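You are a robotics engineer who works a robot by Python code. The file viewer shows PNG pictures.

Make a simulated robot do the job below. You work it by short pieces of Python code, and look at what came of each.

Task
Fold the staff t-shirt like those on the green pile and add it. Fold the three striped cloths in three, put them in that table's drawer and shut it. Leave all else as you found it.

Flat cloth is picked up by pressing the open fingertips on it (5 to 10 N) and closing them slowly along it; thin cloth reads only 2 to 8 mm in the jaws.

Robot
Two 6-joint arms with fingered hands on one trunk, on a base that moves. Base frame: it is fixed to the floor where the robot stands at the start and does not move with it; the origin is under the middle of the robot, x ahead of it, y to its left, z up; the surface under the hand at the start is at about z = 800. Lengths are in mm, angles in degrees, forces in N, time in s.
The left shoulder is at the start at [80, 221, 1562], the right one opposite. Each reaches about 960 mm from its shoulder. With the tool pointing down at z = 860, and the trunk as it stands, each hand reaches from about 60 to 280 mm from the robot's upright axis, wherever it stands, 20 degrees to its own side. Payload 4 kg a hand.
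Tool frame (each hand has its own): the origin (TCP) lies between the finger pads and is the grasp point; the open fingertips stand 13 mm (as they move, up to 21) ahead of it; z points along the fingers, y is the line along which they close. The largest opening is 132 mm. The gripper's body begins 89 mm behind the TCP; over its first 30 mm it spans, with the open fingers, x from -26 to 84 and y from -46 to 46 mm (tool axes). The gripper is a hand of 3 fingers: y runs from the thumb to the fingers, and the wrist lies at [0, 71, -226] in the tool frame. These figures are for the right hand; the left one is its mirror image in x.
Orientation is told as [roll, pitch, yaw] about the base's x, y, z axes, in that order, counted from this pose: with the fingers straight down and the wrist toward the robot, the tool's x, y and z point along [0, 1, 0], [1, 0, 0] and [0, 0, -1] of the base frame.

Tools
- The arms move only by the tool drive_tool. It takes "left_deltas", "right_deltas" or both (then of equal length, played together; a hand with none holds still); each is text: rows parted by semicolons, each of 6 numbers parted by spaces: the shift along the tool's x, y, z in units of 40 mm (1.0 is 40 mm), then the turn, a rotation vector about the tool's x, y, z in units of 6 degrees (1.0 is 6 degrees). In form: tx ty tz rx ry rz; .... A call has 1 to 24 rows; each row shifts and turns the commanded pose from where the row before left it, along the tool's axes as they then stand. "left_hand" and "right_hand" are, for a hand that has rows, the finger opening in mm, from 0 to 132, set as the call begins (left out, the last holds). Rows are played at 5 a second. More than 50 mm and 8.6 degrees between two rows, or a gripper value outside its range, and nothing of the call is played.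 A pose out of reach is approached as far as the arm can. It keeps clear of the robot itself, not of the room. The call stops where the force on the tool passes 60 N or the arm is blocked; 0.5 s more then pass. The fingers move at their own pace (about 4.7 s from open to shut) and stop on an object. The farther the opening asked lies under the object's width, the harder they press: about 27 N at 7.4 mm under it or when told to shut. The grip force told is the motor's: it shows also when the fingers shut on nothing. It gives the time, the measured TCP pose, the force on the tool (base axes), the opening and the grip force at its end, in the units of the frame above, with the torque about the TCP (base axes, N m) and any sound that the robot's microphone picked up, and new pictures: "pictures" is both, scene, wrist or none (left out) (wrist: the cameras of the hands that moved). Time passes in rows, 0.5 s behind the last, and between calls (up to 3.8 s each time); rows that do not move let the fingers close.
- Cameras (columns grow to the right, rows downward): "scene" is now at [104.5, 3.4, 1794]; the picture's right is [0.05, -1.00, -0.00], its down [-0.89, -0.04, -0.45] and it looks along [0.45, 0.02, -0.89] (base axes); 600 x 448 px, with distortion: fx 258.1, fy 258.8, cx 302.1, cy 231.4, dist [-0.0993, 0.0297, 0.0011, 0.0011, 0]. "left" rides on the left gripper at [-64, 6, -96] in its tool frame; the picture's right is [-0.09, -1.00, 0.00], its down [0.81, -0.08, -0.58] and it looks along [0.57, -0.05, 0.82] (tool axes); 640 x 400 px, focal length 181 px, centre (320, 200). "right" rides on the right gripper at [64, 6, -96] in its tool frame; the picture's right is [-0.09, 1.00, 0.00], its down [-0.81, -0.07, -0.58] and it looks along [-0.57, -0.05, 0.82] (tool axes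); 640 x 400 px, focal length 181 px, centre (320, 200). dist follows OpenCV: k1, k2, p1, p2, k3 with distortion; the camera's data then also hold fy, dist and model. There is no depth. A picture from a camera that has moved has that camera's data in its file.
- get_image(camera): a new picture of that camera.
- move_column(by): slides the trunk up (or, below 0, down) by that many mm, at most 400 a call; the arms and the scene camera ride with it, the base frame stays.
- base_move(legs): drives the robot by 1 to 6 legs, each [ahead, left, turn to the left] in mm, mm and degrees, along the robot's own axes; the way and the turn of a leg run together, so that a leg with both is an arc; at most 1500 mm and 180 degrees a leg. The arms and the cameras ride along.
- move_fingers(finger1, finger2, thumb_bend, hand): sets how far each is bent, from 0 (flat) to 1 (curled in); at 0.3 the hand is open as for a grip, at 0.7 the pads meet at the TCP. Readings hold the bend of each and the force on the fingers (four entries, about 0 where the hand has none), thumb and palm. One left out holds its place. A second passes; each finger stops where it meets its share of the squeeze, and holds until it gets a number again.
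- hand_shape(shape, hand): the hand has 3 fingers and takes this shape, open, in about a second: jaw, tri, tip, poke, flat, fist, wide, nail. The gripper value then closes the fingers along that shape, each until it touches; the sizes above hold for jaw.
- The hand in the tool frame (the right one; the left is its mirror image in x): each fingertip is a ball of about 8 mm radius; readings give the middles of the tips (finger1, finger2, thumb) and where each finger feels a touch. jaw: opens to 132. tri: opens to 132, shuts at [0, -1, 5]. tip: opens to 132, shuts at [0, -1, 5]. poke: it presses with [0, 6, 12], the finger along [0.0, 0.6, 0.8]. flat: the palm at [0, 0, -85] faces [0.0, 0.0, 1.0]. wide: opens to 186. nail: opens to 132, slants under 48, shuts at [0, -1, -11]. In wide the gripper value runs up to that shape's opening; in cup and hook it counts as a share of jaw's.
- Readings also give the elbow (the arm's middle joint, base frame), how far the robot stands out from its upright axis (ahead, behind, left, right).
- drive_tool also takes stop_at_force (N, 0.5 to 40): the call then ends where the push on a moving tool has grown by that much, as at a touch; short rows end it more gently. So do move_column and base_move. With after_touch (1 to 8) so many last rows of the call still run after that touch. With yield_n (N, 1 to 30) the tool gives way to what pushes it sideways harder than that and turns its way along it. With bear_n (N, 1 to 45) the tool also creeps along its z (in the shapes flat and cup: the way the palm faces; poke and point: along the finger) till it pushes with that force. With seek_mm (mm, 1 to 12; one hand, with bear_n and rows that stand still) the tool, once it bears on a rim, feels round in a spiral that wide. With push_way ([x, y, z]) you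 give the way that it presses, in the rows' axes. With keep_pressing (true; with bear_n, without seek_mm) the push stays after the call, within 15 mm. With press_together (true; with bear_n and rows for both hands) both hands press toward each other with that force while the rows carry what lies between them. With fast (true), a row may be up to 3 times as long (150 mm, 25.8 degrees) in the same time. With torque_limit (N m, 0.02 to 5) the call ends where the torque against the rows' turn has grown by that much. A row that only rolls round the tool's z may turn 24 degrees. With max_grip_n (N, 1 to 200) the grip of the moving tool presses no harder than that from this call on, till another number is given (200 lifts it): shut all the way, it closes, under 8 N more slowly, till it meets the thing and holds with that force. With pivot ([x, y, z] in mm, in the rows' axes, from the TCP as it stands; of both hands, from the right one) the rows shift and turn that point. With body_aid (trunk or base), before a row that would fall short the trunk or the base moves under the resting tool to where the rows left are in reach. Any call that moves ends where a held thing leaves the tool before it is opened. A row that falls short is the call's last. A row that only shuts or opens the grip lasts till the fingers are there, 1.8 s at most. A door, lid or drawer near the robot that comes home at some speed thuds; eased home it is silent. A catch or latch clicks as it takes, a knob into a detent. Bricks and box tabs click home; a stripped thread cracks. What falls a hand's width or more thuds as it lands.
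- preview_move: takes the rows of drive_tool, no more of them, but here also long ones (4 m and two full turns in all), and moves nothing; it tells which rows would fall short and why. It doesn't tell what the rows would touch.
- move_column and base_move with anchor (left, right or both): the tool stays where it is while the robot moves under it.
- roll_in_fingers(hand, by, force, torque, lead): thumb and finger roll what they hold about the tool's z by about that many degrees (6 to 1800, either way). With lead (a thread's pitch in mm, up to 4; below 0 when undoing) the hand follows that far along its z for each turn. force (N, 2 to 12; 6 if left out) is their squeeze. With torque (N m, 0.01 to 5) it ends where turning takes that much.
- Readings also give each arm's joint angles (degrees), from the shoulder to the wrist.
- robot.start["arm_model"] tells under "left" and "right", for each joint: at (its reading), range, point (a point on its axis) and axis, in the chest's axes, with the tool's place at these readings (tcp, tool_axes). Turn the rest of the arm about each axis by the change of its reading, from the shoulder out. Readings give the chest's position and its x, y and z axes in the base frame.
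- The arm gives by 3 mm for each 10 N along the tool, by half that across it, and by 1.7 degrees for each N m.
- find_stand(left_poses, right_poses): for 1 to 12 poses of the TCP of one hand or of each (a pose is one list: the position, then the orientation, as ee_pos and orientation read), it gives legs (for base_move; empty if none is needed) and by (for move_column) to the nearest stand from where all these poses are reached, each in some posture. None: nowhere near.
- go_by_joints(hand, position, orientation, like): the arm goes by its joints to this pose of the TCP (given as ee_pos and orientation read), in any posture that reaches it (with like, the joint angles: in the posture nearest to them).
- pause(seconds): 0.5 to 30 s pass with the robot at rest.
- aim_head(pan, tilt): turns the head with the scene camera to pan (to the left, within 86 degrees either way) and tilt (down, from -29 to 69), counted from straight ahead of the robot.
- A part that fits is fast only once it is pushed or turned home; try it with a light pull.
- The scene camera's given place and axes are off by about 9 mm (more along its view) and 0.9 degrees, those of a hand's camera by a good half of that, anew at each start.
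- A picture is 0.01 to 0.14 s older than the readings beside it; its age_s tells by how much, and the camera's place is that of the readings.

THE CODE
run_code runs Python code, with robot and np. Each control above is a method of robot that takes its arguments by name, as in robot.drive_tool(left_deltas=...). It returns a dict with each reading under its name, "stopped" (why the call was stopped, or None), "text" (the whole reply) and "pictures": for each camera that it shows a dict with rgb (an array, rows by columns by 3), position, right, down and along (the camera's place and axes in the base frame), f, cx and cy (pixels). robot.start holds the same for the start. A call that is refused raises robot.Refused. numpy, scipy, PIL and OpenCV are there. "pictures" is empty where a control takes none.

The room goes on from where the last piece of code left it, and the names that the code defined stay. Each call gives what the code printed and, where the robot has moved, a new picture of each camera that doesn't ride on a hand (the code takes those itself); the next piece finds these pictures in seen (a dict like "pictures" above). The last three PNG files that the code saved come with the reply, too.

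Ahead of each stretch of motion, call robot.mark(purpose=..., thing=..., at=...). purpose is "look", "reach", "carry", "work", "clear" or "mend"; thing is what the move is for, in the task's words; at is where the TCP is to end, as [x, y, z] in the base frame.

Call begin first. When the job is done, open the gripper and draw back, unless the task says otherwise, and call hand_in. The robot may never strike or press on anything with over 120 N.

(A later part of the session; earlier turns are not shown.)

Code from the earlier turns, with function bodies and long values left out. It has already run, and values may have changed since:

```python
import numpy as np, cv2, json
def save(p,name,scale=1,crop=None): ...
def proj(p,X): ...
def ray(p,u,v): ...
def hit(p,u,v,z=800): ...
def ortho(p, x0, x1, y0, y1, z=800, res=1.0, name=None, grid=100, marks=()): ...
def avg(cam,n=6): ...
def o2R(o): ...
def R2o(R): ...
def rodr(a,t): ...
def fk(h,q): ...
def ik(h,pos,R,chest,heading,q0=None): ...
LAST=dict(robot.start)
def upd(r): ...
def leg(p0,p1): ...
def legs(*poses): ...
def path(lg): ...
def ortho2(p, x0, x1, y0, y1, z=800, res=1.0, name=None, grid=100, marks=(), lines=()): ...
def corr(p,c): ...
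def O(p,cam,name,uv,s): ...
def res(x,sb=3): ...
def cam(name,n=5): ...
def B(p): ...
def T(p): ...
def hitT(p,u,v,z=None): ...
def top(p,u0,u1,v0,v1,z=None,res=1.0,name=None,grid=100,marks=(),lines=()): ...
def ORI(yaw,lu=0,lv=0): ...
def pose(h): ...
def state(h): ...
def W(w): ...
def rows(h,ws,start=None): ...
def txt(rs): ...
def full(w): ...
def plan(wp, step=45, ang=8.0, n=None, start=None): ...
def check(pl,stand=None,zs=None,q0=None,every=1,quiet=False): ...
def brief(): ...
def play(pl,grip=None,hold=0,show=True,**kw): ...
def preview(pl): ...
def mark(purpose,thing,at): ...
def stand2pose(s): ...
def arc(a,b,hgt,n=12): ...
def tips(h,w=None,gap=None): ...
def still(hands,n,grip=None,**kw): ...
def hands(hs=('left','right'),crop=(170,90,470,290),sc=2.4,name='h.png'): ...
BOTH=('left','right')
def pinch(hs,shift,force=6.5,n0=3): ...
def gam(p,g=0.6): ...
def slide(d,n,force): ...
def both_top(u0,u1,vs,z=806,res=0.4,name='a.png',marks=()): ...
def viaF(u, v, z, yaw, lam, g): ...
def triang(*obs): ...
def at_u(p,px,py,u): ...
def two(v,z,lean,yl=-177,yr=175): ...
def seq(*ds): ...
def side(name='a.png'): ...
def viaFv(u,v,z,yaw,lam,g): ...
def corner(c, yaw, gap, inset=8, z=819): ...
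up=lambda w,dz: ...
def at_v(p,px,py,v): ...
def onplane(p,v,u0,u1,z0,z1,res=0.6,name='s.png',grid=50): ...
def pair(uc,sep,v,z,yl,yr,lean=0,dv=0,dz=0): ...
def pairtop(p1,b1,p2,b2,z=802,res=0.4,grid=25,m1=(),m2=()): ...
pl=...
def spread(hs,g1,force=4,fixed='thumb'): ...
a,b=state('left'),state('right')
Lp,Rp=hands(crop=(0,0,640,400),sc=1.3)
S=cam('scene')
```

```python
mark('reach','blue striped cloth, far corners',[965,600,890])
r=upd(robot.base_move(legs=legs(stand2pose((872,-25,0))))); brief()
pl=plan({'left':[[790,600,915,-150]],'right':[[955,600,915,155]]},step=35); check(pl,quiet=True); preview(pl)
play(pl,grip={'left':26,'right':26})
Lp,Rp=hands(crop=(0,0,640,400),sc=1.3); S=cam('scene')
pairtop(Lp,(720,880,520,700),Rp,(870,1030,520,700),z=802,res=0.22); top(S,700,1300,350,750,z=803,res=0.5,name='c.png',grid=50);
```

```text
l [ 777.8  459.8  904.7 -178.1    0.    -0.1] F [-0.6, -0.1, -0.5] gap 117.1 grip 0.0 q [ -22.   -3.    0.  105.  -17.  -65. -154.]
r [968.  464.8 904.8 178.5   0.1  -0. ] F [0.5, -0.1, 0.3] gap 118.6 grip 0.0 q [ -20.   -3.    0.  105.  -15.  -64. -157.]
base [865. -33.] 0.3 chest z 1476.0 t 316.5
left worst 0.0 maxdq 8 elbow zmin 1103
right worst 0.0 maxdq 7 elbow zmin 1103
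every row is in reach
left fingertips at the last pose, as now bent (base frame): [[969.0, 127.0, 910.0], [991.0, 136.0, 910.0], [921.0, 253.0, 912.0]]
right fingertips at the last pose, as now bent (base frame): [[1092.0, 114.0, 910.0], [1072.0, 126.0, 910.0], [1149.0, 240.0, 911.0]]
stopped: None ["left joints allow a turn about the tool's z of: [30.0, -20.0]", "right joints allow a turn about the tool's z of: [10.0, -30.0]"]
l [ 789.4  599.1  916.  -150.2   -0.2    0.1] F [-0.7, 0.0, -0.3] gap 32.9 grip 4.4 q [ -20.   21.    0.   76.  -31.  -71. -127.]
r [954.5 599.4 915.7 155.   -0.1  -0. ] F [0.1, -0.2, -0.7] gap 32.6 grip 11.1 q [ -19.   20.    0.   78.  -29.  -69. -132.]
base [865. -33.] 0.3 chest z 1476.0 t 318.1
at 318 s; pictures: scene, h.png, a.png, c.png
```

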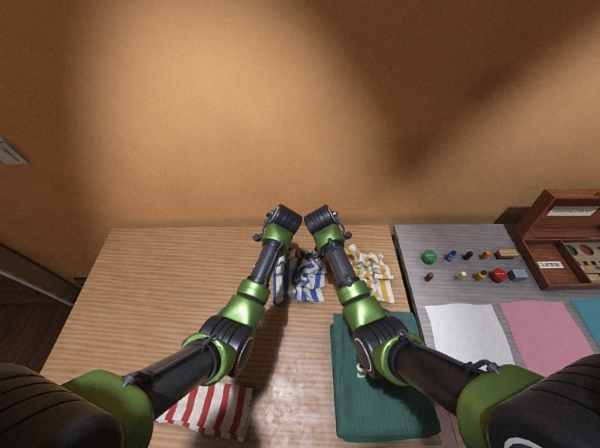

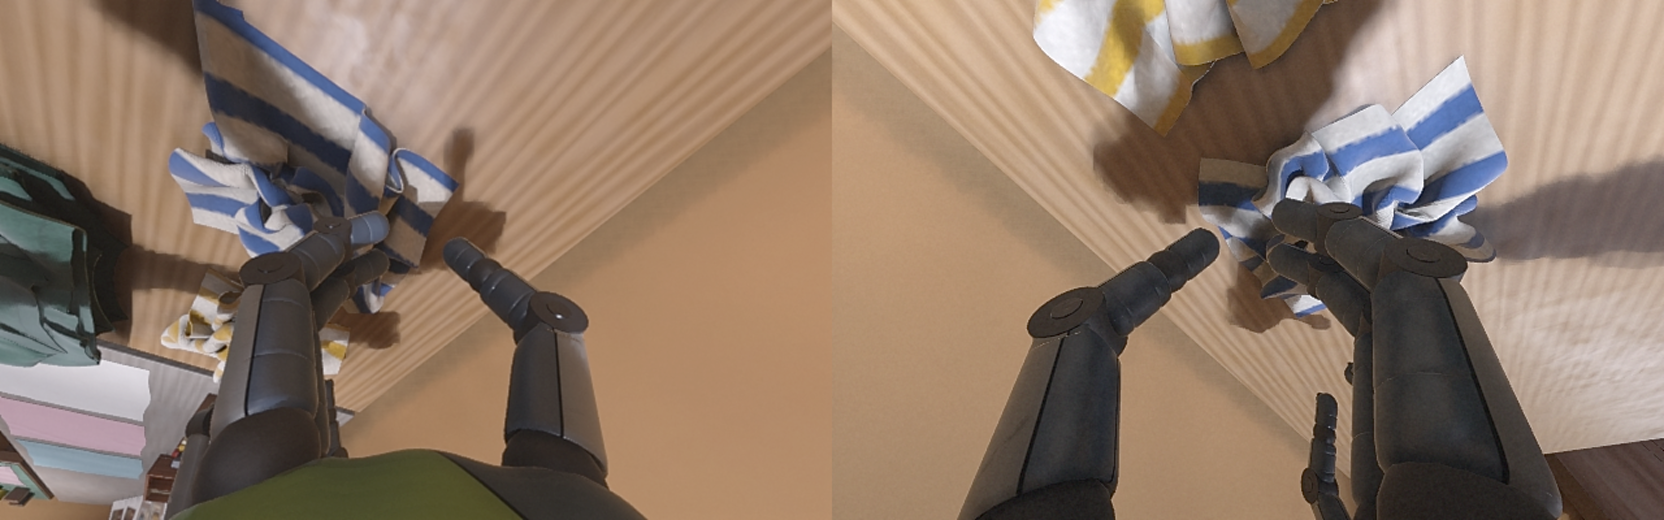

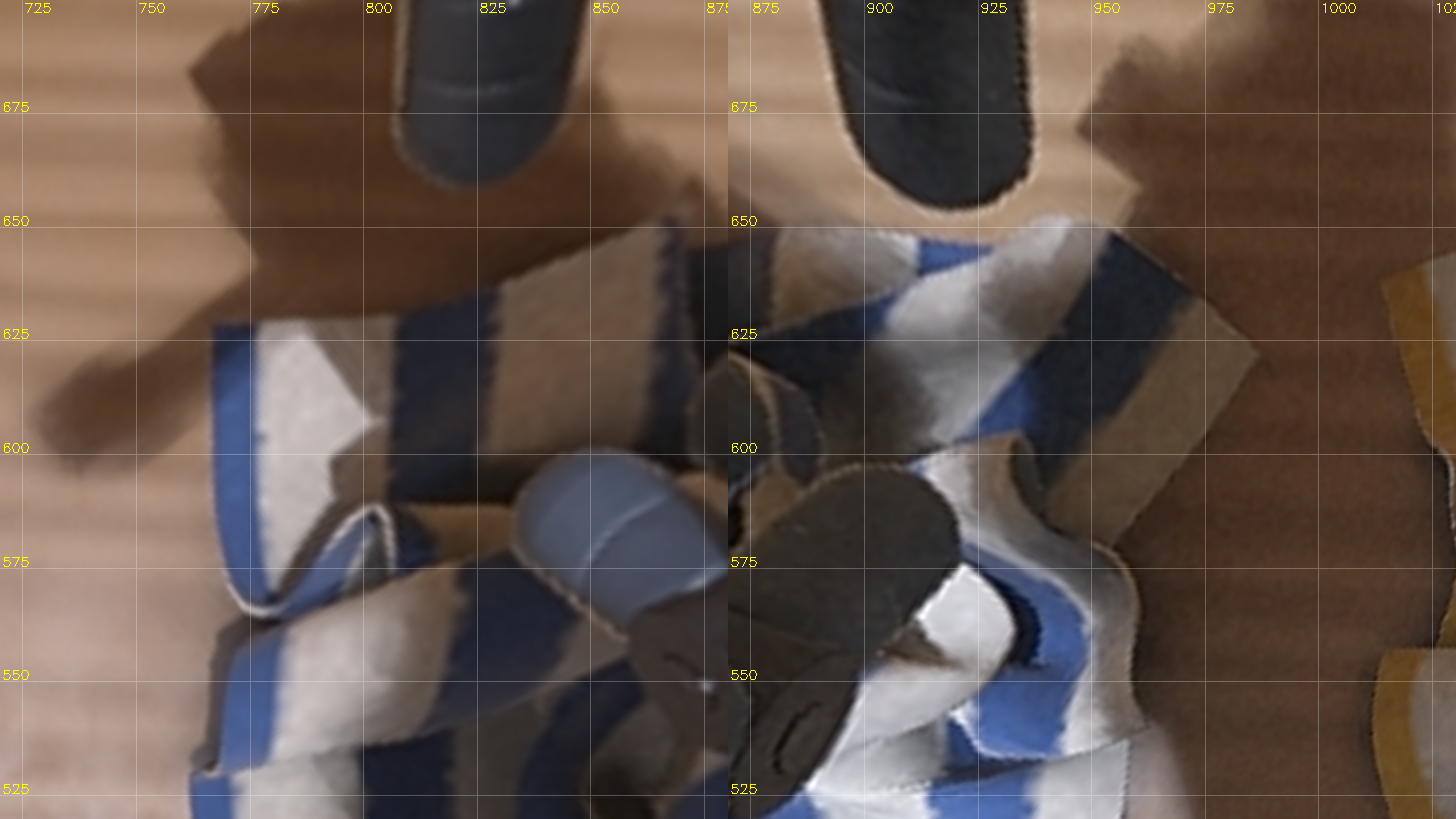

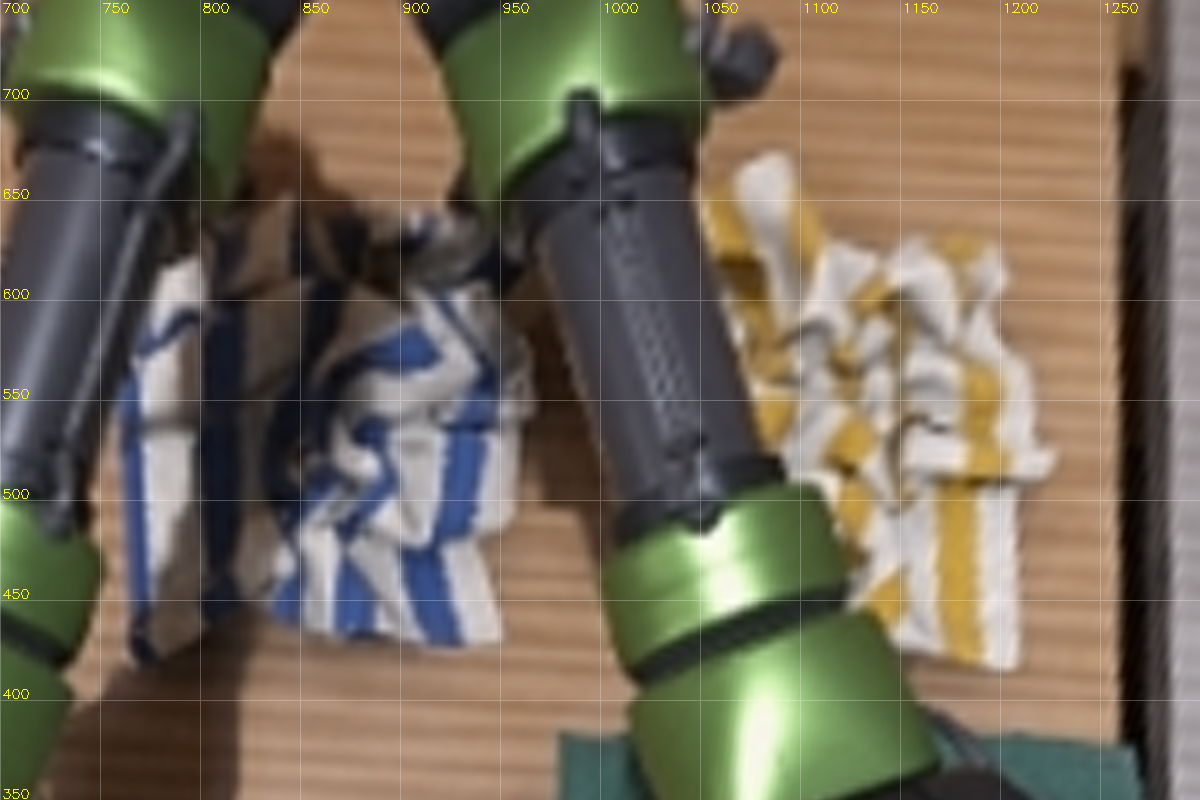

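```python
gl=corner((768,628),-140,26,inset=10); gr=corner((986,622),104,26,inset=10); print(tips('left',gl,26),tips('right',gr,26))
pl=plan({'left':[up(gl,105)],'right':[up(gr,105)]},step=25); check(pl,quiet=True); preview(pl)
check({'left':[gl],'right':[gr]},zs=1411)
```

```text
[[810.94 595.5  814.3 ]
 [792.55 580.07 814.3 ]
 [774.43 620.34 815.3 ]] [[937.96 597.66 814.3 ]
 [932.16 620.94 814.3 ]
 [976.3  619.58 815.3 ]]
left worst 0.0 maxdq 2 elbow zmin 1144
right worst 0.0 maxdq 8 elbow zmin 1142
right hand would fall short: row 3 (row 3: the arm would meet the other arm; short by 2.0 mm and 7.0 degrees; the last pose is in reach with the trunk moved by -50.0 mm; with body_aid the robot looks for a place from which the rows are in reach)
left fingertips at the last pose, as now bent (base frame): [[954.0, 171.0, 918.0], [973.0, 185.0, 918.0], [936.0, 216.0, 919.0]]
right fingertips at the last pose, as now bent (base frame): [[1098.0, 179.0, 920.0], [1096.0, 203.0, 920.0], [1136.0, 198.0, 922.0]]
l [ 788.  604.  819. -140.] [ -21.   25.    0.   65.  -36.  -71. -113.] e0 elbow [ 714.  230. 1087.]
left worst 0.0 maxdq 14 elbow zmin 1087
r [955. 614. 819. 104.] [-20.  35.   0.  48. -40. -88. -80.] e0 elbow [1003.  284. 1126.]
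right worst 0.0 maxdq 52 elbow zmin 1126
at 318 s; pictures: scene
```

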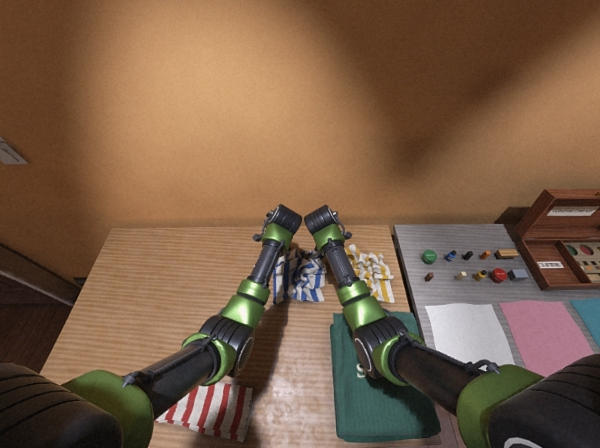

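```python
gl=corner((767,626),-120,26,inset=10); gr=corner((986,622),102,26,inset=10); print(tips('left',gl,26),tips('right',gr,26))
pl=plan({'left':[up(gl,100)],'right':[[985,605,925,160]]},step=25); preview(pl)
play(pl,show=False)
r=upd(robot.move_column(by=-60))
pl=plan({'left':[gl]},step=20); check(pl,quiet=True); preview(pl)
play(pl,show=False)
pinch(['left'],{'left':0},force=7,n0=5)
a=state('left')
pl=plan({'left':[a+[-25,0,22,0,0,0],a+[-50,-3,30,-6,0,0],a+[-52,-3,30,-8,0,0]],'right':[[975,610,865,140],up(gr,35),gr]},step=20); check(pl,quiet=True); preview(pl)
hands();
```

```text
[[818.47 610.14 814.3 ]
 [806.47 589.36 814.3 ]
 [775.66 621.   815.3 ]] [[937.14 599.35 814.3 ]
 [932.15 622.82 814.3 ]
 [976.22 619.92 815.3 ]]
every row is in reach
left fingertips at the last pose, as now bent (base frame): [[969.0, 180.0, 914.0], [982.0, 200.0, 914.0], [937.0, 216.0, 915.0]]
right fingertips at the last pose, as now bent (base frame): [[1148.0, 158.0, 920.0], [1127.0, 170.0, 920.0], [1154.0, 200.0, 923.0]]
stopped: None ["left joints allow a turn about the tool's z of: [70.0, -80.0]", "right joints allow a turn about the tool's z of: [20.0, -20.0]"]
left worst 0.0 maxdq 4 elbow zmin 1113
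every row is in reach
left fingertips at the last pose, as now bent (base frame): [[967.0, 181.0, 814.0], [981.0, 201.0, 814.0], [938.0, 215.0, 815.0]]
stopped: None ["left joints allow a turn about the tool's z of: [70.0, -40.0]"]
stopped: None ['left_mean force: [0.0, -0.9, 4.91]', 'right_mean force: [0.42, 0.32, 0.38]']
None
l [ 794.9  611.4  814.7 -120.     0.2   -0.5] F [-0.3, -0.6, 6.1] gap 0.0 grip 27.0 q [-22.  31.   0.  53. -41. -80. -92.]
r [984.9 604.8 864.6 160.1  -0.1   0. ] F [0.5, 0.1, 0.1] gap 26.4 grip 0.0 q [ -15.   19.    0.   81.  -24.  -67. -142.]
base [865. -33.] 0.3 chest z 1416.0 t 326.9
[[-11.9, 5.1, 5.2], [11.8, 6.6, 4.9], [0.0, -5.1, 3.7]]
left worst 0.0 maxdq 3 elbow zmin 1092
right worst 0.0 maxdq 8 elbow zmin 1079
every row is in reach
left fingertips at the last pose, as now bent (base frame): [[900.0, 191.0, 836.0], [917.0, 208.0, 836.0], [900.0, 207.0, 837.0]]
right fingertips at the last pose, as now bent (base frame): [[1098.0, 181.0, 814.0], [1095.0, 205.0, 814.0], [1139.0, 199.0, 815.0]]
at 327 s; pictures: scene, h.png
```

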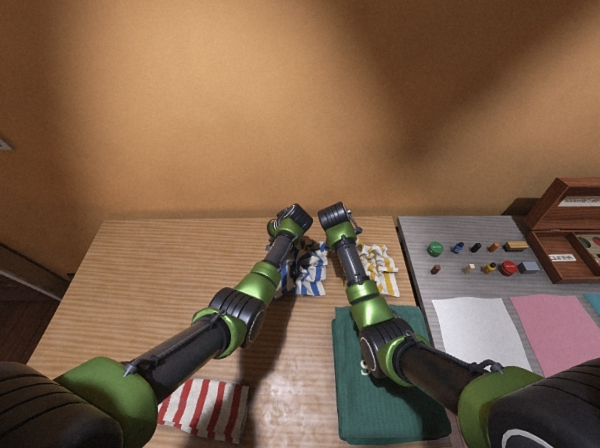

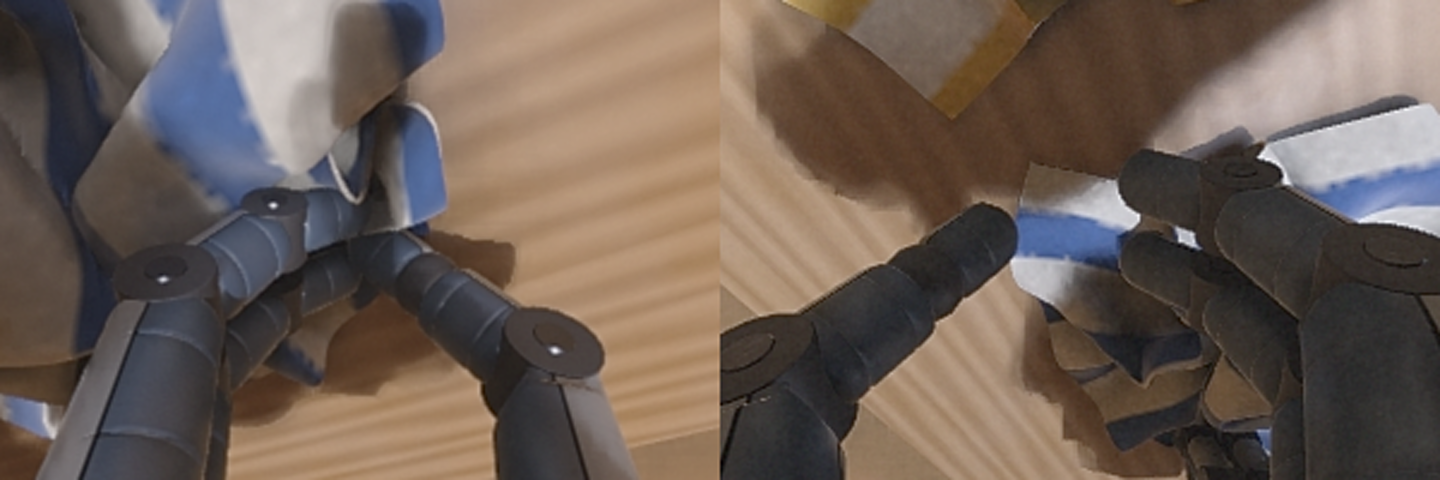

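```python
print(brief())
print(gr)
Lp,Rp=hands()
p=cam('scene'); save(p,'s.png',2)
```

```text
l [ 794.9  611.4  814.7 -120.     0.2   -0.5] F [-0.3, -0.6, 6.1] gap 0.0 grip 27.0 q [-22.  31.   0.  53. -41. -80. -92.]
r [984.9 604.8 864.6 160.1  -0.1   0. ] F [0.5, 0.1, 0.1] gap 26.4 grip 0.0 q [ -15.   19.    0.   81.  -24.  -67. -142.]
base [865. -33.] 0.3 chest z 1416.0 t 326.9
None
[np.float64(955.1883505768851), np.float64(615.4507817392406), 819, 102]
at 327 s; pictures: h.png, s.png
```

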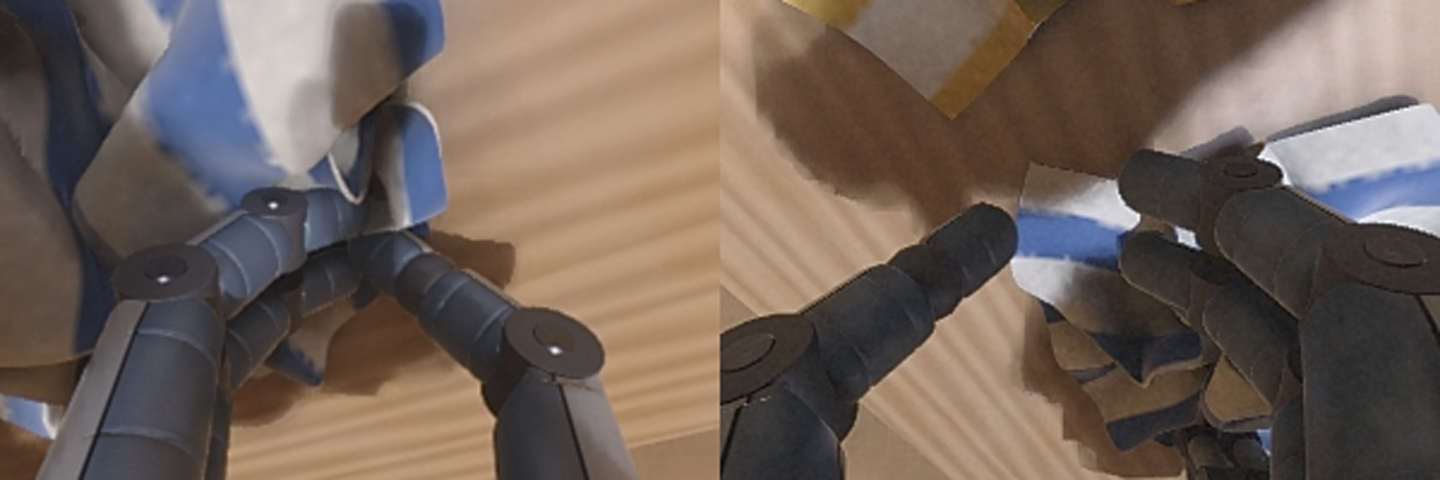

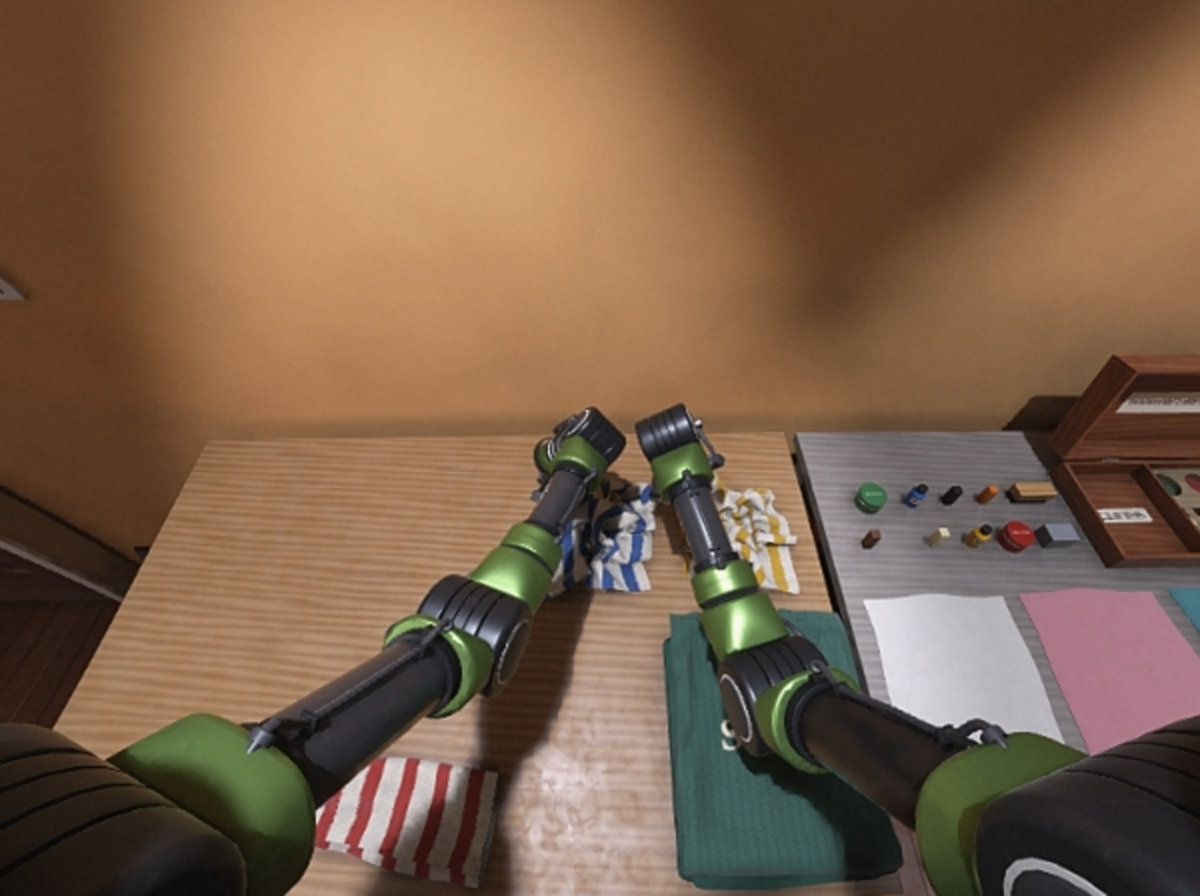

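```python
for h in pl: print(h, np.round(pl[h],1))
mark('reach','blue striped cloth',gr)
play(pl)
Lp,Rp=hands()
print(tips('right'))
```

```text
left [[ 784.7  611.4  824.7 -120.     0.2   -0.5]
 [ 775.7  611.4  833.  -120.     0.2   -0.5]
 [ 768.6  611.4  837.3 -120.     0.2   -0.5]
 [ 763.3  611.1  839.4 -120.4    0.2   -0.5]
 [ 758.7  610.6  841.  -121.2    0.2   -0.5]
 [ 754.5  609.9  842.4 -122.2    0.2   -0.5]
 [ 750.4  609.2  843.6 -123.5    0.2   -0.5]
 [ 745.4  608.4  844.7 -125.7    0.2   -0.5]
 [ 743.4  608.4  844.7 -127.2    0.2   -0.5]
 [ 742.9  608.4  844.7 -128.     0.2   -0.5]]
right [[981.4 606.9 864.9 152.9  -0.    0. ]
 [977.8 608.8 865.  145.6  -0.    0. ]
 [974.2 610.3 865.  138.4   0.    0. ]
 [970.5 611.5 864.6 131.2   0.    0. ]
 [966.7 612.6 863.7 123.9   0.    0. ]
 [962.9 613.6 862.4 116.7   0.    0. ]
 [959.1 614.5 860.3 109.4   0.    0. ]
 [955.3 615.4 855.2 102.2   0.    0. ]
 [955.2 615.5 837.1 102.    0.    0. ]
 [955.2 615.5 819.  102.    0.    0. ]]
stopped: None ["left joints allow a turn about the tool's z of: [50.0, -10.0]", "right joints allow a turn about the tool's z of: [30.0, -80.0]"]
l [ 741.7  607.3  841.3 -127.9    0.1    0.1] F [0.5, 0.1, -0.6] gap 0.0 grip 27.2 q [ -17.   24.    0.   69.  -38.  -79. -108.]
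r [954.9 615.7 818.8 102.    0.1   0.1] F [0.4, -0.1, 0.8] gap 26.4 grip 0.0 q [-20.  36.   0.  46. -39. -89. -78.]
base [865. -33.] 0.3 chest z 1416.0 t 329.7
[[936.3  599.14 813.56]
 [931.76 622.91 813.82]
 [977.2  620.31 814.96]]
at 330 s; pictures: scene, h.png
```

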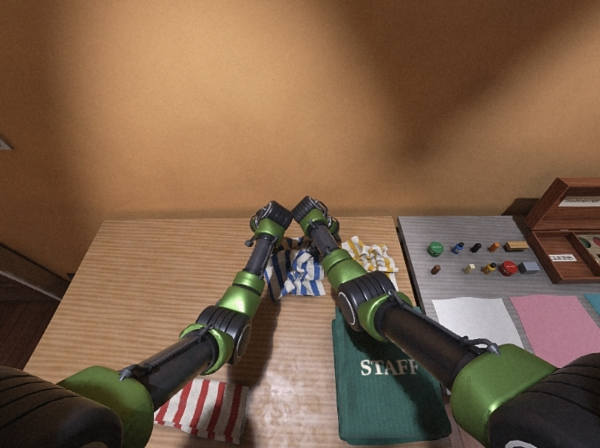

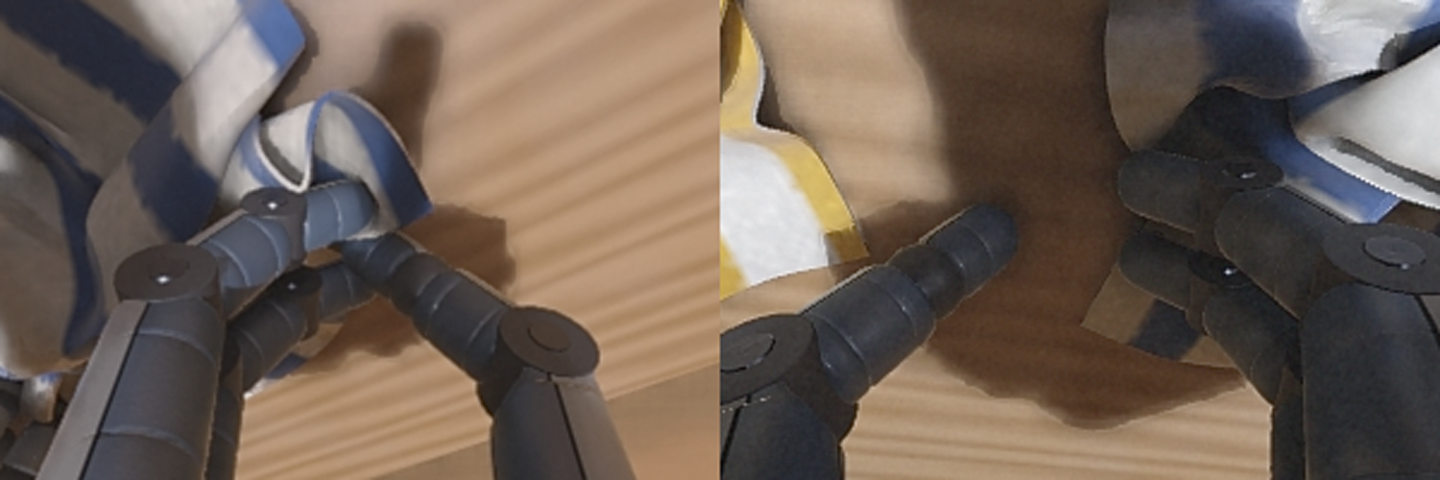

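```python
tp=tips('right')
top(Rp,820,1060,520,720,z=803,res=0.25,name='a.png',grid=20,marks=[tuple(t[:2]) for t in tp])
save(Rp,'b.png',2)
print(hitT(Rp,170+(1083-720)/2.4,90+325/2.4,801))
p=cam('scene'); save(p,'s.png',6,crop=(240,190,400,320))
```

```text
[946.1  660.49 801.  ]
at 330 s; pictures: a.png, b.png, s.png
```

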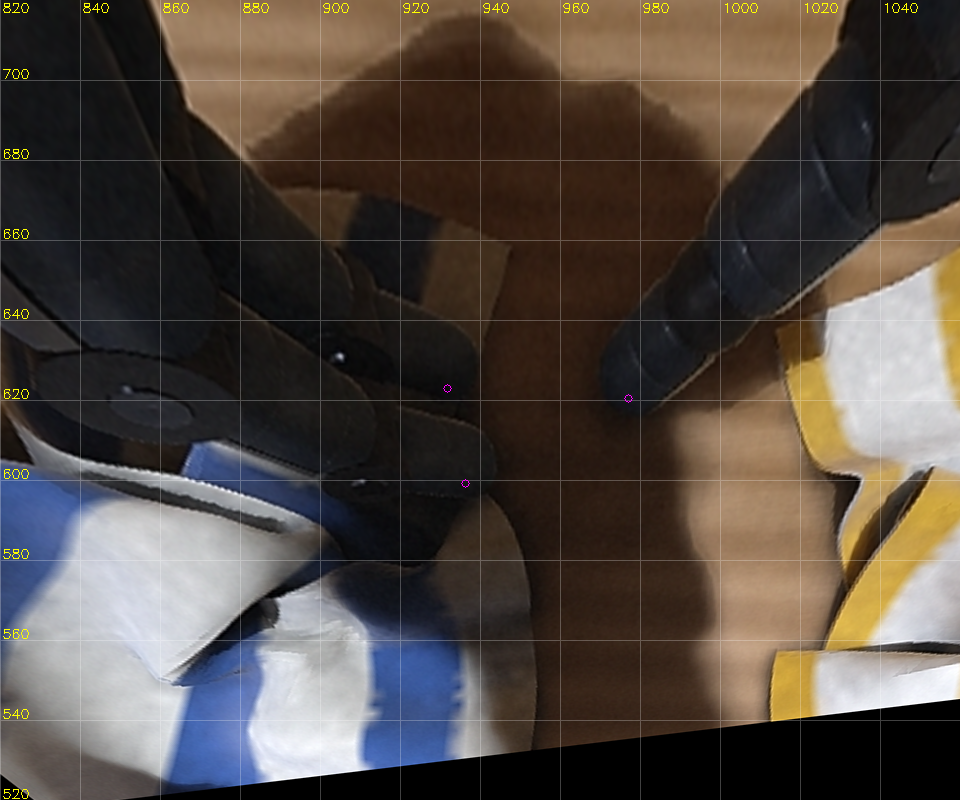

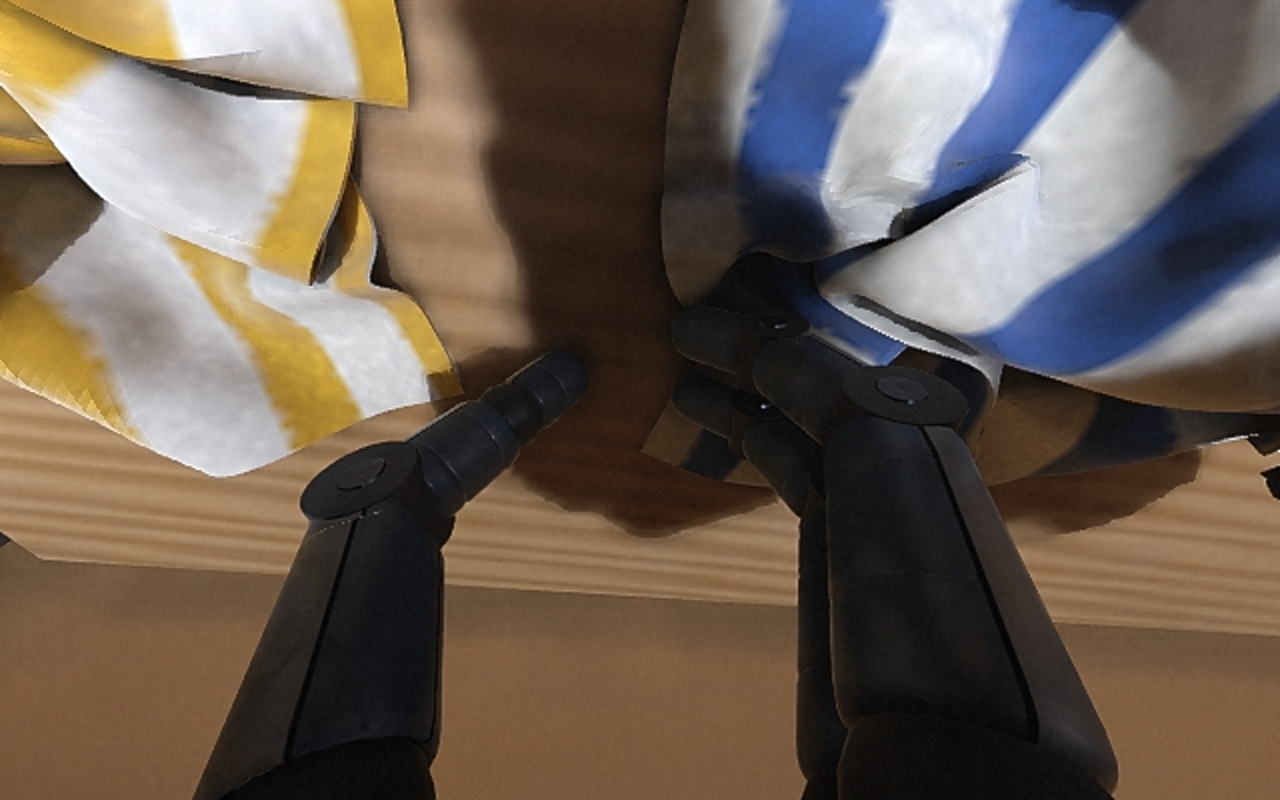

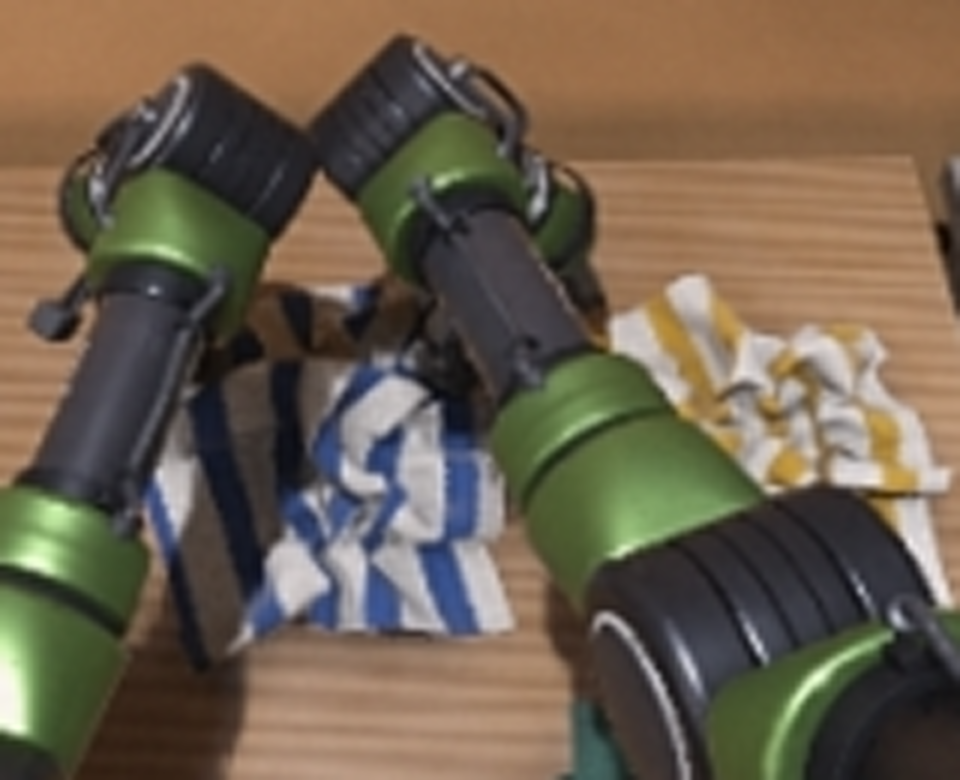

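```python
print(robot.start['arm_model']['right'] if 0 else [j['range'] for j in robot.start['arm_model']['right']['joints']] if isinstance(robot.start['arm_model']['right'],dict) and 'joints' in robot.start['arm_model']['right'] else robot.start['arm_model']['right'])
gr=[914.5,645,819,105,0,0]
L0=list(state('left'))
pl=plan({'left':[[L0[0]+2,L0[1],L0[2],-131,-4,0],[L0[0]+4,L0[1],L0[2],-134,-7,0],[L0[0]+4,L0[1],L0[2],-134,-7,0]],
         'right':[[948,621,838,103,0,0],[920,641,840,105,0,0],gr]},step=18)
check(pl); preview(pl)
```

```text
{'at': [4.13, 28.23, 0.0, 47.05, -2.93, -115.12, -4.34], 'range': [[-107.0, 107.0], [-66.0, 124.0], [0.0, 0.0], [2.0, 147.0], [-164.0, 164.0], [-115.0, 115.0], [-172.0, 172.0]], 'point': [[74.8, -220.8, 104.0], [75.2, -220.8, 0.4], [128.5, -224.7, -98.6], [286.4, -236.0, -311.4], [382.5, -242.9, -375.6], [607.1, -259.1, -434.0], [562.3, -259.1, -487.9]], 'axis': [[0.0031, 0.0, -1.0], [-0.072, -0.9974, -0.0002], [0.0, 0.0, 0.0], [-0.072, -0.9974, -0.0002], [0.9654, -0.0696, -0.2511], [-0.0591, -0.997, 0.0492], [-0.6397, 0.0, -0.7686]], 'slides': [False, False, False, False, False, False, False], 'tcp': [537.3, -259.2, -659.9], 'tool_axes': [[0.001, 1.0, -0.0008], [1.0, -0.001, 0.004], [0.004, -0.0008, -1.0]]}
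l [ 743.  607.  841. -130.   -3.    0.] [ -16.   24.    0.   69.  -34.  -76. -111.] e0 elbow [ 696.  231. 1089.]
l [ 745.  607.  841. -132.   -5.    0.] [ -15.   23.    0.   71.  -31.  -75. -113.] e0 elbow [ 691.  227. 1086.]
l [ 745.  607.  841. -134.   -7.    0.] [ -14.   22.    0.   71.  -29.  -74. -115.] e0 elbow [ 689.  224. 1085.]
l [ 746.  607.  841. -134.   -7.    0.] [ -14.   22.    0.   72.  -29.  -73. -115.] e0 elbow [ 688.  224. 1084.]
l [ 746.  607.  841. -134.   -7.    0.] [ -14.   22.    0.   72.  -29.  -73. -115.] e0 elbow [ 688.  224. 1084.]
left worst 0.0 maxdq 4 elbow zmin 1084
r [951. 619. 834. 103.   0.   0.] [-20.  36.   0.  47. -39. -90. -80.] e0 elbow [1000.  289. 1136.]
r [940. 627. 839. 104.   0.   0.] [-21.  39.   0.  44. -40. -89. -79.] e0 elbow [ 993.  299. 1147.]
r [927. 636. 840. 105.   0.   0.] [-22.  42.   0.  37. -40. -87. -78.] e0 elbow [ 983.  313. 1165.]
r [917. 643. 835. 105.   0.   0.] [-22.  48.   0.  26. -40. -82. -74.] e0 elbow [ 971.  332. 1192.]
r [914. 645. 819. 105.   0.   0.] [-23.  53.   0.  12. -41. -76. -68.] e3 elbow [ 963.  351. 1223.]
right worst 3.1 maxdq 14 elbow zmin 1136
every row is in reach
left fingertips at the last pose, as now bent (base frame): [[904.0, 191.0, 836.0], [918.0, 211.0, 839.0], [907.0, 205.0, 838.0]]
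right fingertips at the last pose, as now bent (base frame): [[1061.0, 213.0, 814.0], [1056.0, 236.0, 815.0], [1101.0, 232.0, 816.0]]
at 330 s; pictures: scene
```

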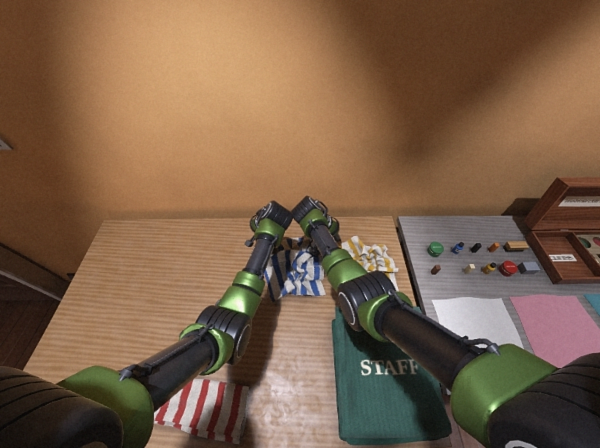

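```python
gr=[915.4,643,819,114,0,-2]
pl=plan({'left':[[L0[0]+2,L0[1],L0[2],-131,-4,0],[L0[0]+4,L0[1],L0[2],-134,-7,0],[L0[0]+4,L0[1],L0[2],-134,-7,0]],
         'right':[[948,621,838,105,0,0],[920,640,840,113,0,-2],gr]},step=18)
check(pl,quiet=False); preview(pl)
mark('reach','blue striped cloth',gr)
play(pl)
Lp,Rp=hands()
tp=tips('right');print(tp)
top(Rp,820,1060,540,740,z=803,res=0.25,name='a.png',grid=20,marks=[tuple(t[:2]) for t in tp])
```

```text
l [ 743.  607.  841. -130.   -3.    0.] [ -16.   24.    0.   69.  -34.  -76. -111.] e0 elbow [ 696.  231. 1089.]
l [ 745.  607.  841. -132.   -5.    0.] [ -15.   23.    0.   71.  -31.  -75. -113.] e0 elbow [ 691.  227. 1086.]
l [ 745.  607.  841. -134.   -7.    0.] [ -14.   22.    0.   71.  -29.  -74. -115.] e0 elbow [ 689.  225. 1085.]
l [ 746.  607.  841. -134.   -7.    0.] [ -14.   22.    0.   72.  -29.  -73. -115.] e0 elbow [ 688.  224. 1084.]
l [ 746.  607.  841. -134.   -7.    0.] [ -14.   22.    0.   72.  -29.  -73. -115.] e0 elbow [ 688.  224. 1084.]
left worst 0.0 maxdq 3 elbow zmin 1084
r [951. 618. 834. 104.   0.   0.] [-20.  36.   0.  48. -40. -90. -81.] e0 elbow [1000.  288. 1135.]
r [940. 626. 839. 107.   0.  -0.] [-21.  37.   0.  47. -40. -87. -83.] e0 elbow [ 995.  290. 1139.]
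r [927. 635. 840. 111.   0.  -2.] [-22.  38.   0.  45. -41. -84. -83.] e0 elbow [ 989.  294. 1145.]
r [917. 642. 834. 114.   0.  -2.] [-23.  40.   0.  40. -41. -81. -83.] e0 elbow [ 982.  301. 1154.]
r [915. 643. 819. 114.   0.  -2.] [-23.  42.   0.  33. -42. -77. -80.] e0 elbow [ 978.  310. 1165.]
right worst 0.0 maxdq 7 elbow zmin 1135
every row is in reach
left fingertips at the last pose, as now bent (base frame): [[904.0, 191.0, 836.0], [918.0, 211.0, 839.0], [907.0, 205.0, 838.0]]
right fingertips at the last pose, as now bent (base frame): [[1064.0, 208.0, 814.0], [1056.0, 231.0, 815.0], [1101.0, 234.0, 816.0]]
stopped: None ["left joints allow a turn about the tool's z of: [40.0, -10.0]", "right joints allow a turn about the tool's z of: [10.0, -70.0]"]
l [ 746.   607.7  841.2 -133.8   -6.9   -0.1] F [-0.4, -0.1, -0.2] gap 0.0 grip 26.9 q [ -14.   22.    0.   73.  -29.  -74. -115.]
r [916.6 643.  819.  113.8   0.3  -2.4] F [0.8, 0.8, 0.6] gap 26.4 grip 0.1 q [-23.  40.   0.  38. -42. -79. -81.]
base [865. -33.] 0.3 chest z 1416.0 t 331.8
[[901.75 623.28 812.95]
 [892.44 645.58 814.22]
 [937.45 652.28 815.48]]
at 332 s; pictures: scene, h.png, a.png
```

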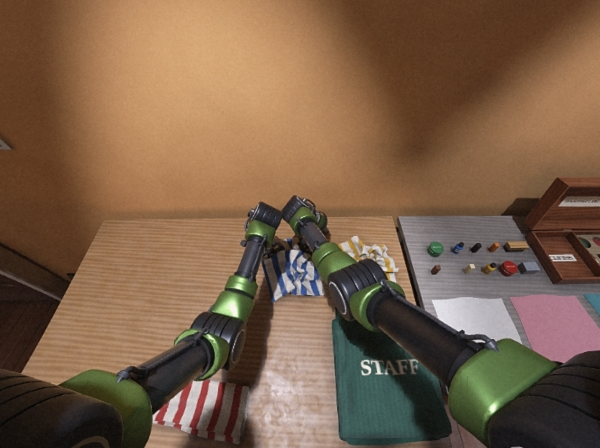

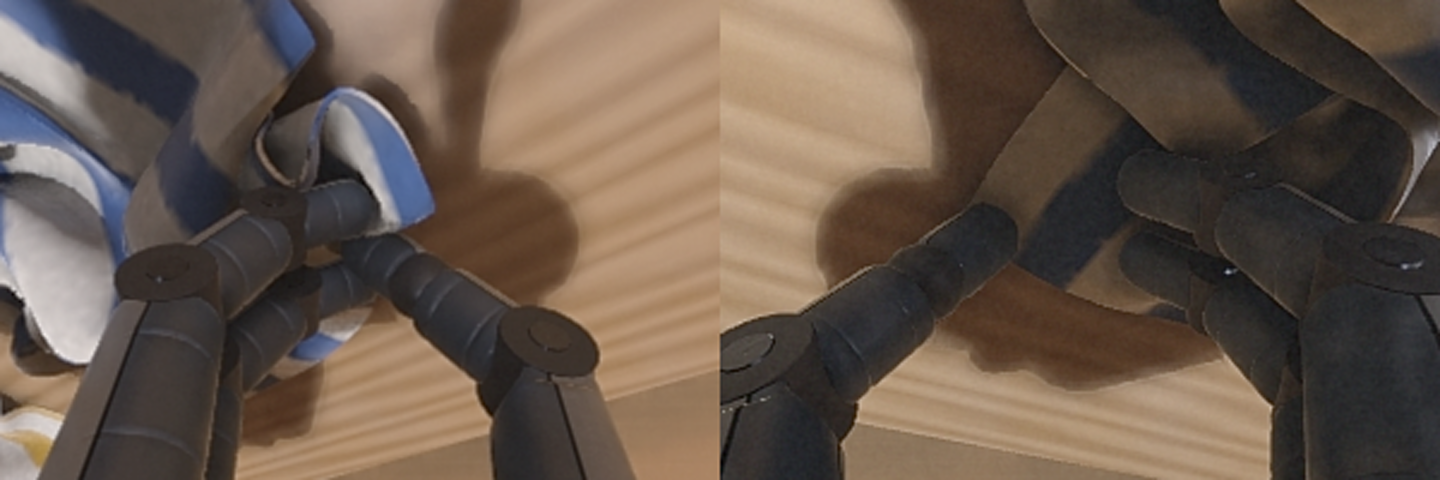

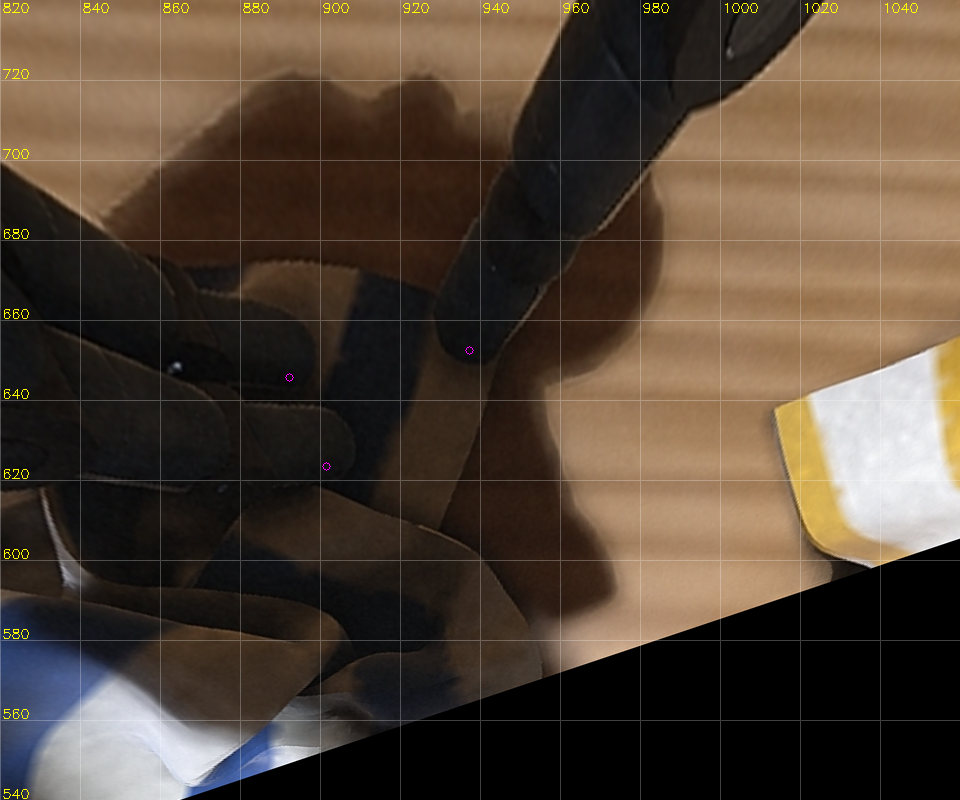

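```python
mark('work','blue striped cloth',[916,643,815])
pinch(['right'],{'right':0},force=7,n0=5)
Lp,Rp=hands()
```

```text
stopped: None ['left_mean force: [-0.33, -0.11, -0.36]', 'right_mean force: [0.36, -0.3, 4.03]']
None
l [ 745.9  607.3  841.4 -133.8   -6.9   -0.1] F [-0.7, 0.1, -0.2] gap 0.0 grip 27.0 q [ -14.   22.    0.   73.  -29.  -74. -115.]
r [915.7 644.4 813.9 113.8   0.2  -2.5] F [0.5, -1.4, 6.9] gap 0.0 grip 26.8 q [-23.  42.   0.  34. -42. -77. -79.]
base [865. -33.] 0.3 chest z 1416.1 t 336.2
[[12.1, 1.3, 3.7], [-12.9, 0.3, 6.0], [0.0, -1.1, 1.7]]
at 336 s; pictures: scene, h.png
```

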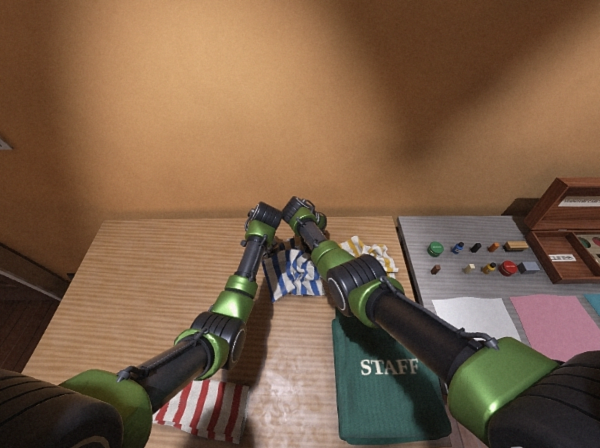

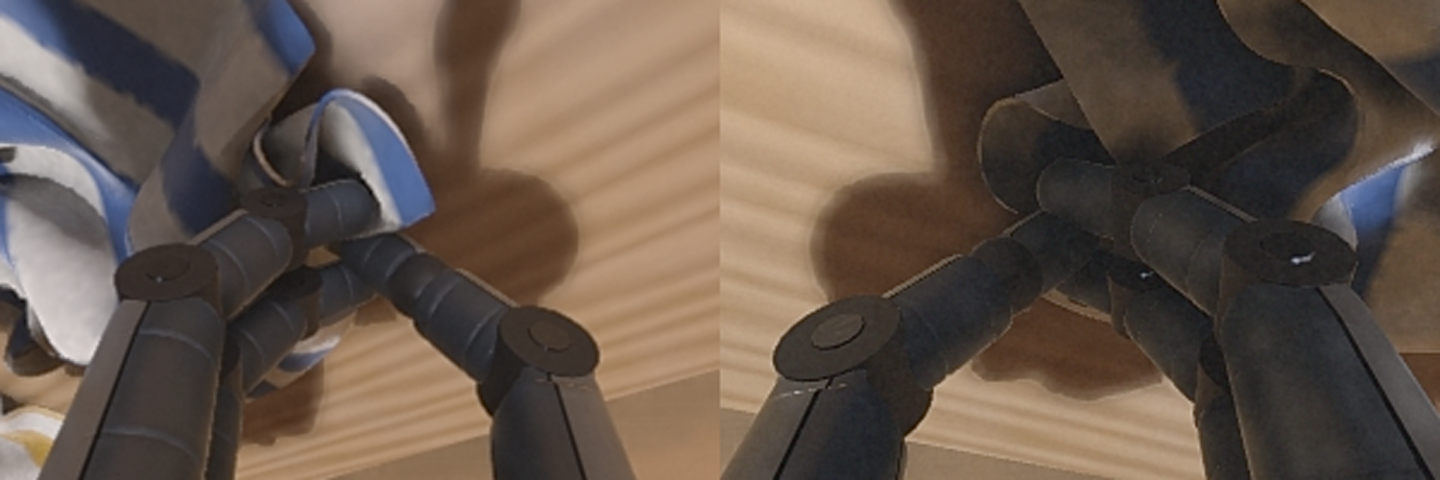

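```python
mark('carry','blue striped cloth',[916,644,874])
upd(robot.move_column(by=60)); brief()
Lp,Rp=hands()
```

```text
l [ 745.7  607.4  901.  -133.8   -6.9   -0.1] F [-0.4, -0.2, -0.8] gap 0.0 grip 27.0 q [ -14.   22.    0.   73.  -29.  -74. -115.]
r [916.6 644.1 870.5 113.7   0.3  -2.4] F [0.2, 0.1, -0.2] gap 0.0 grip 26.9 q [-23.  42.   0.  34. -42. -77. -79.]
base [865. -33.] 0.3 chest z 1476.1 t 337.7
at 338 s; pictures: scene, h.png
```

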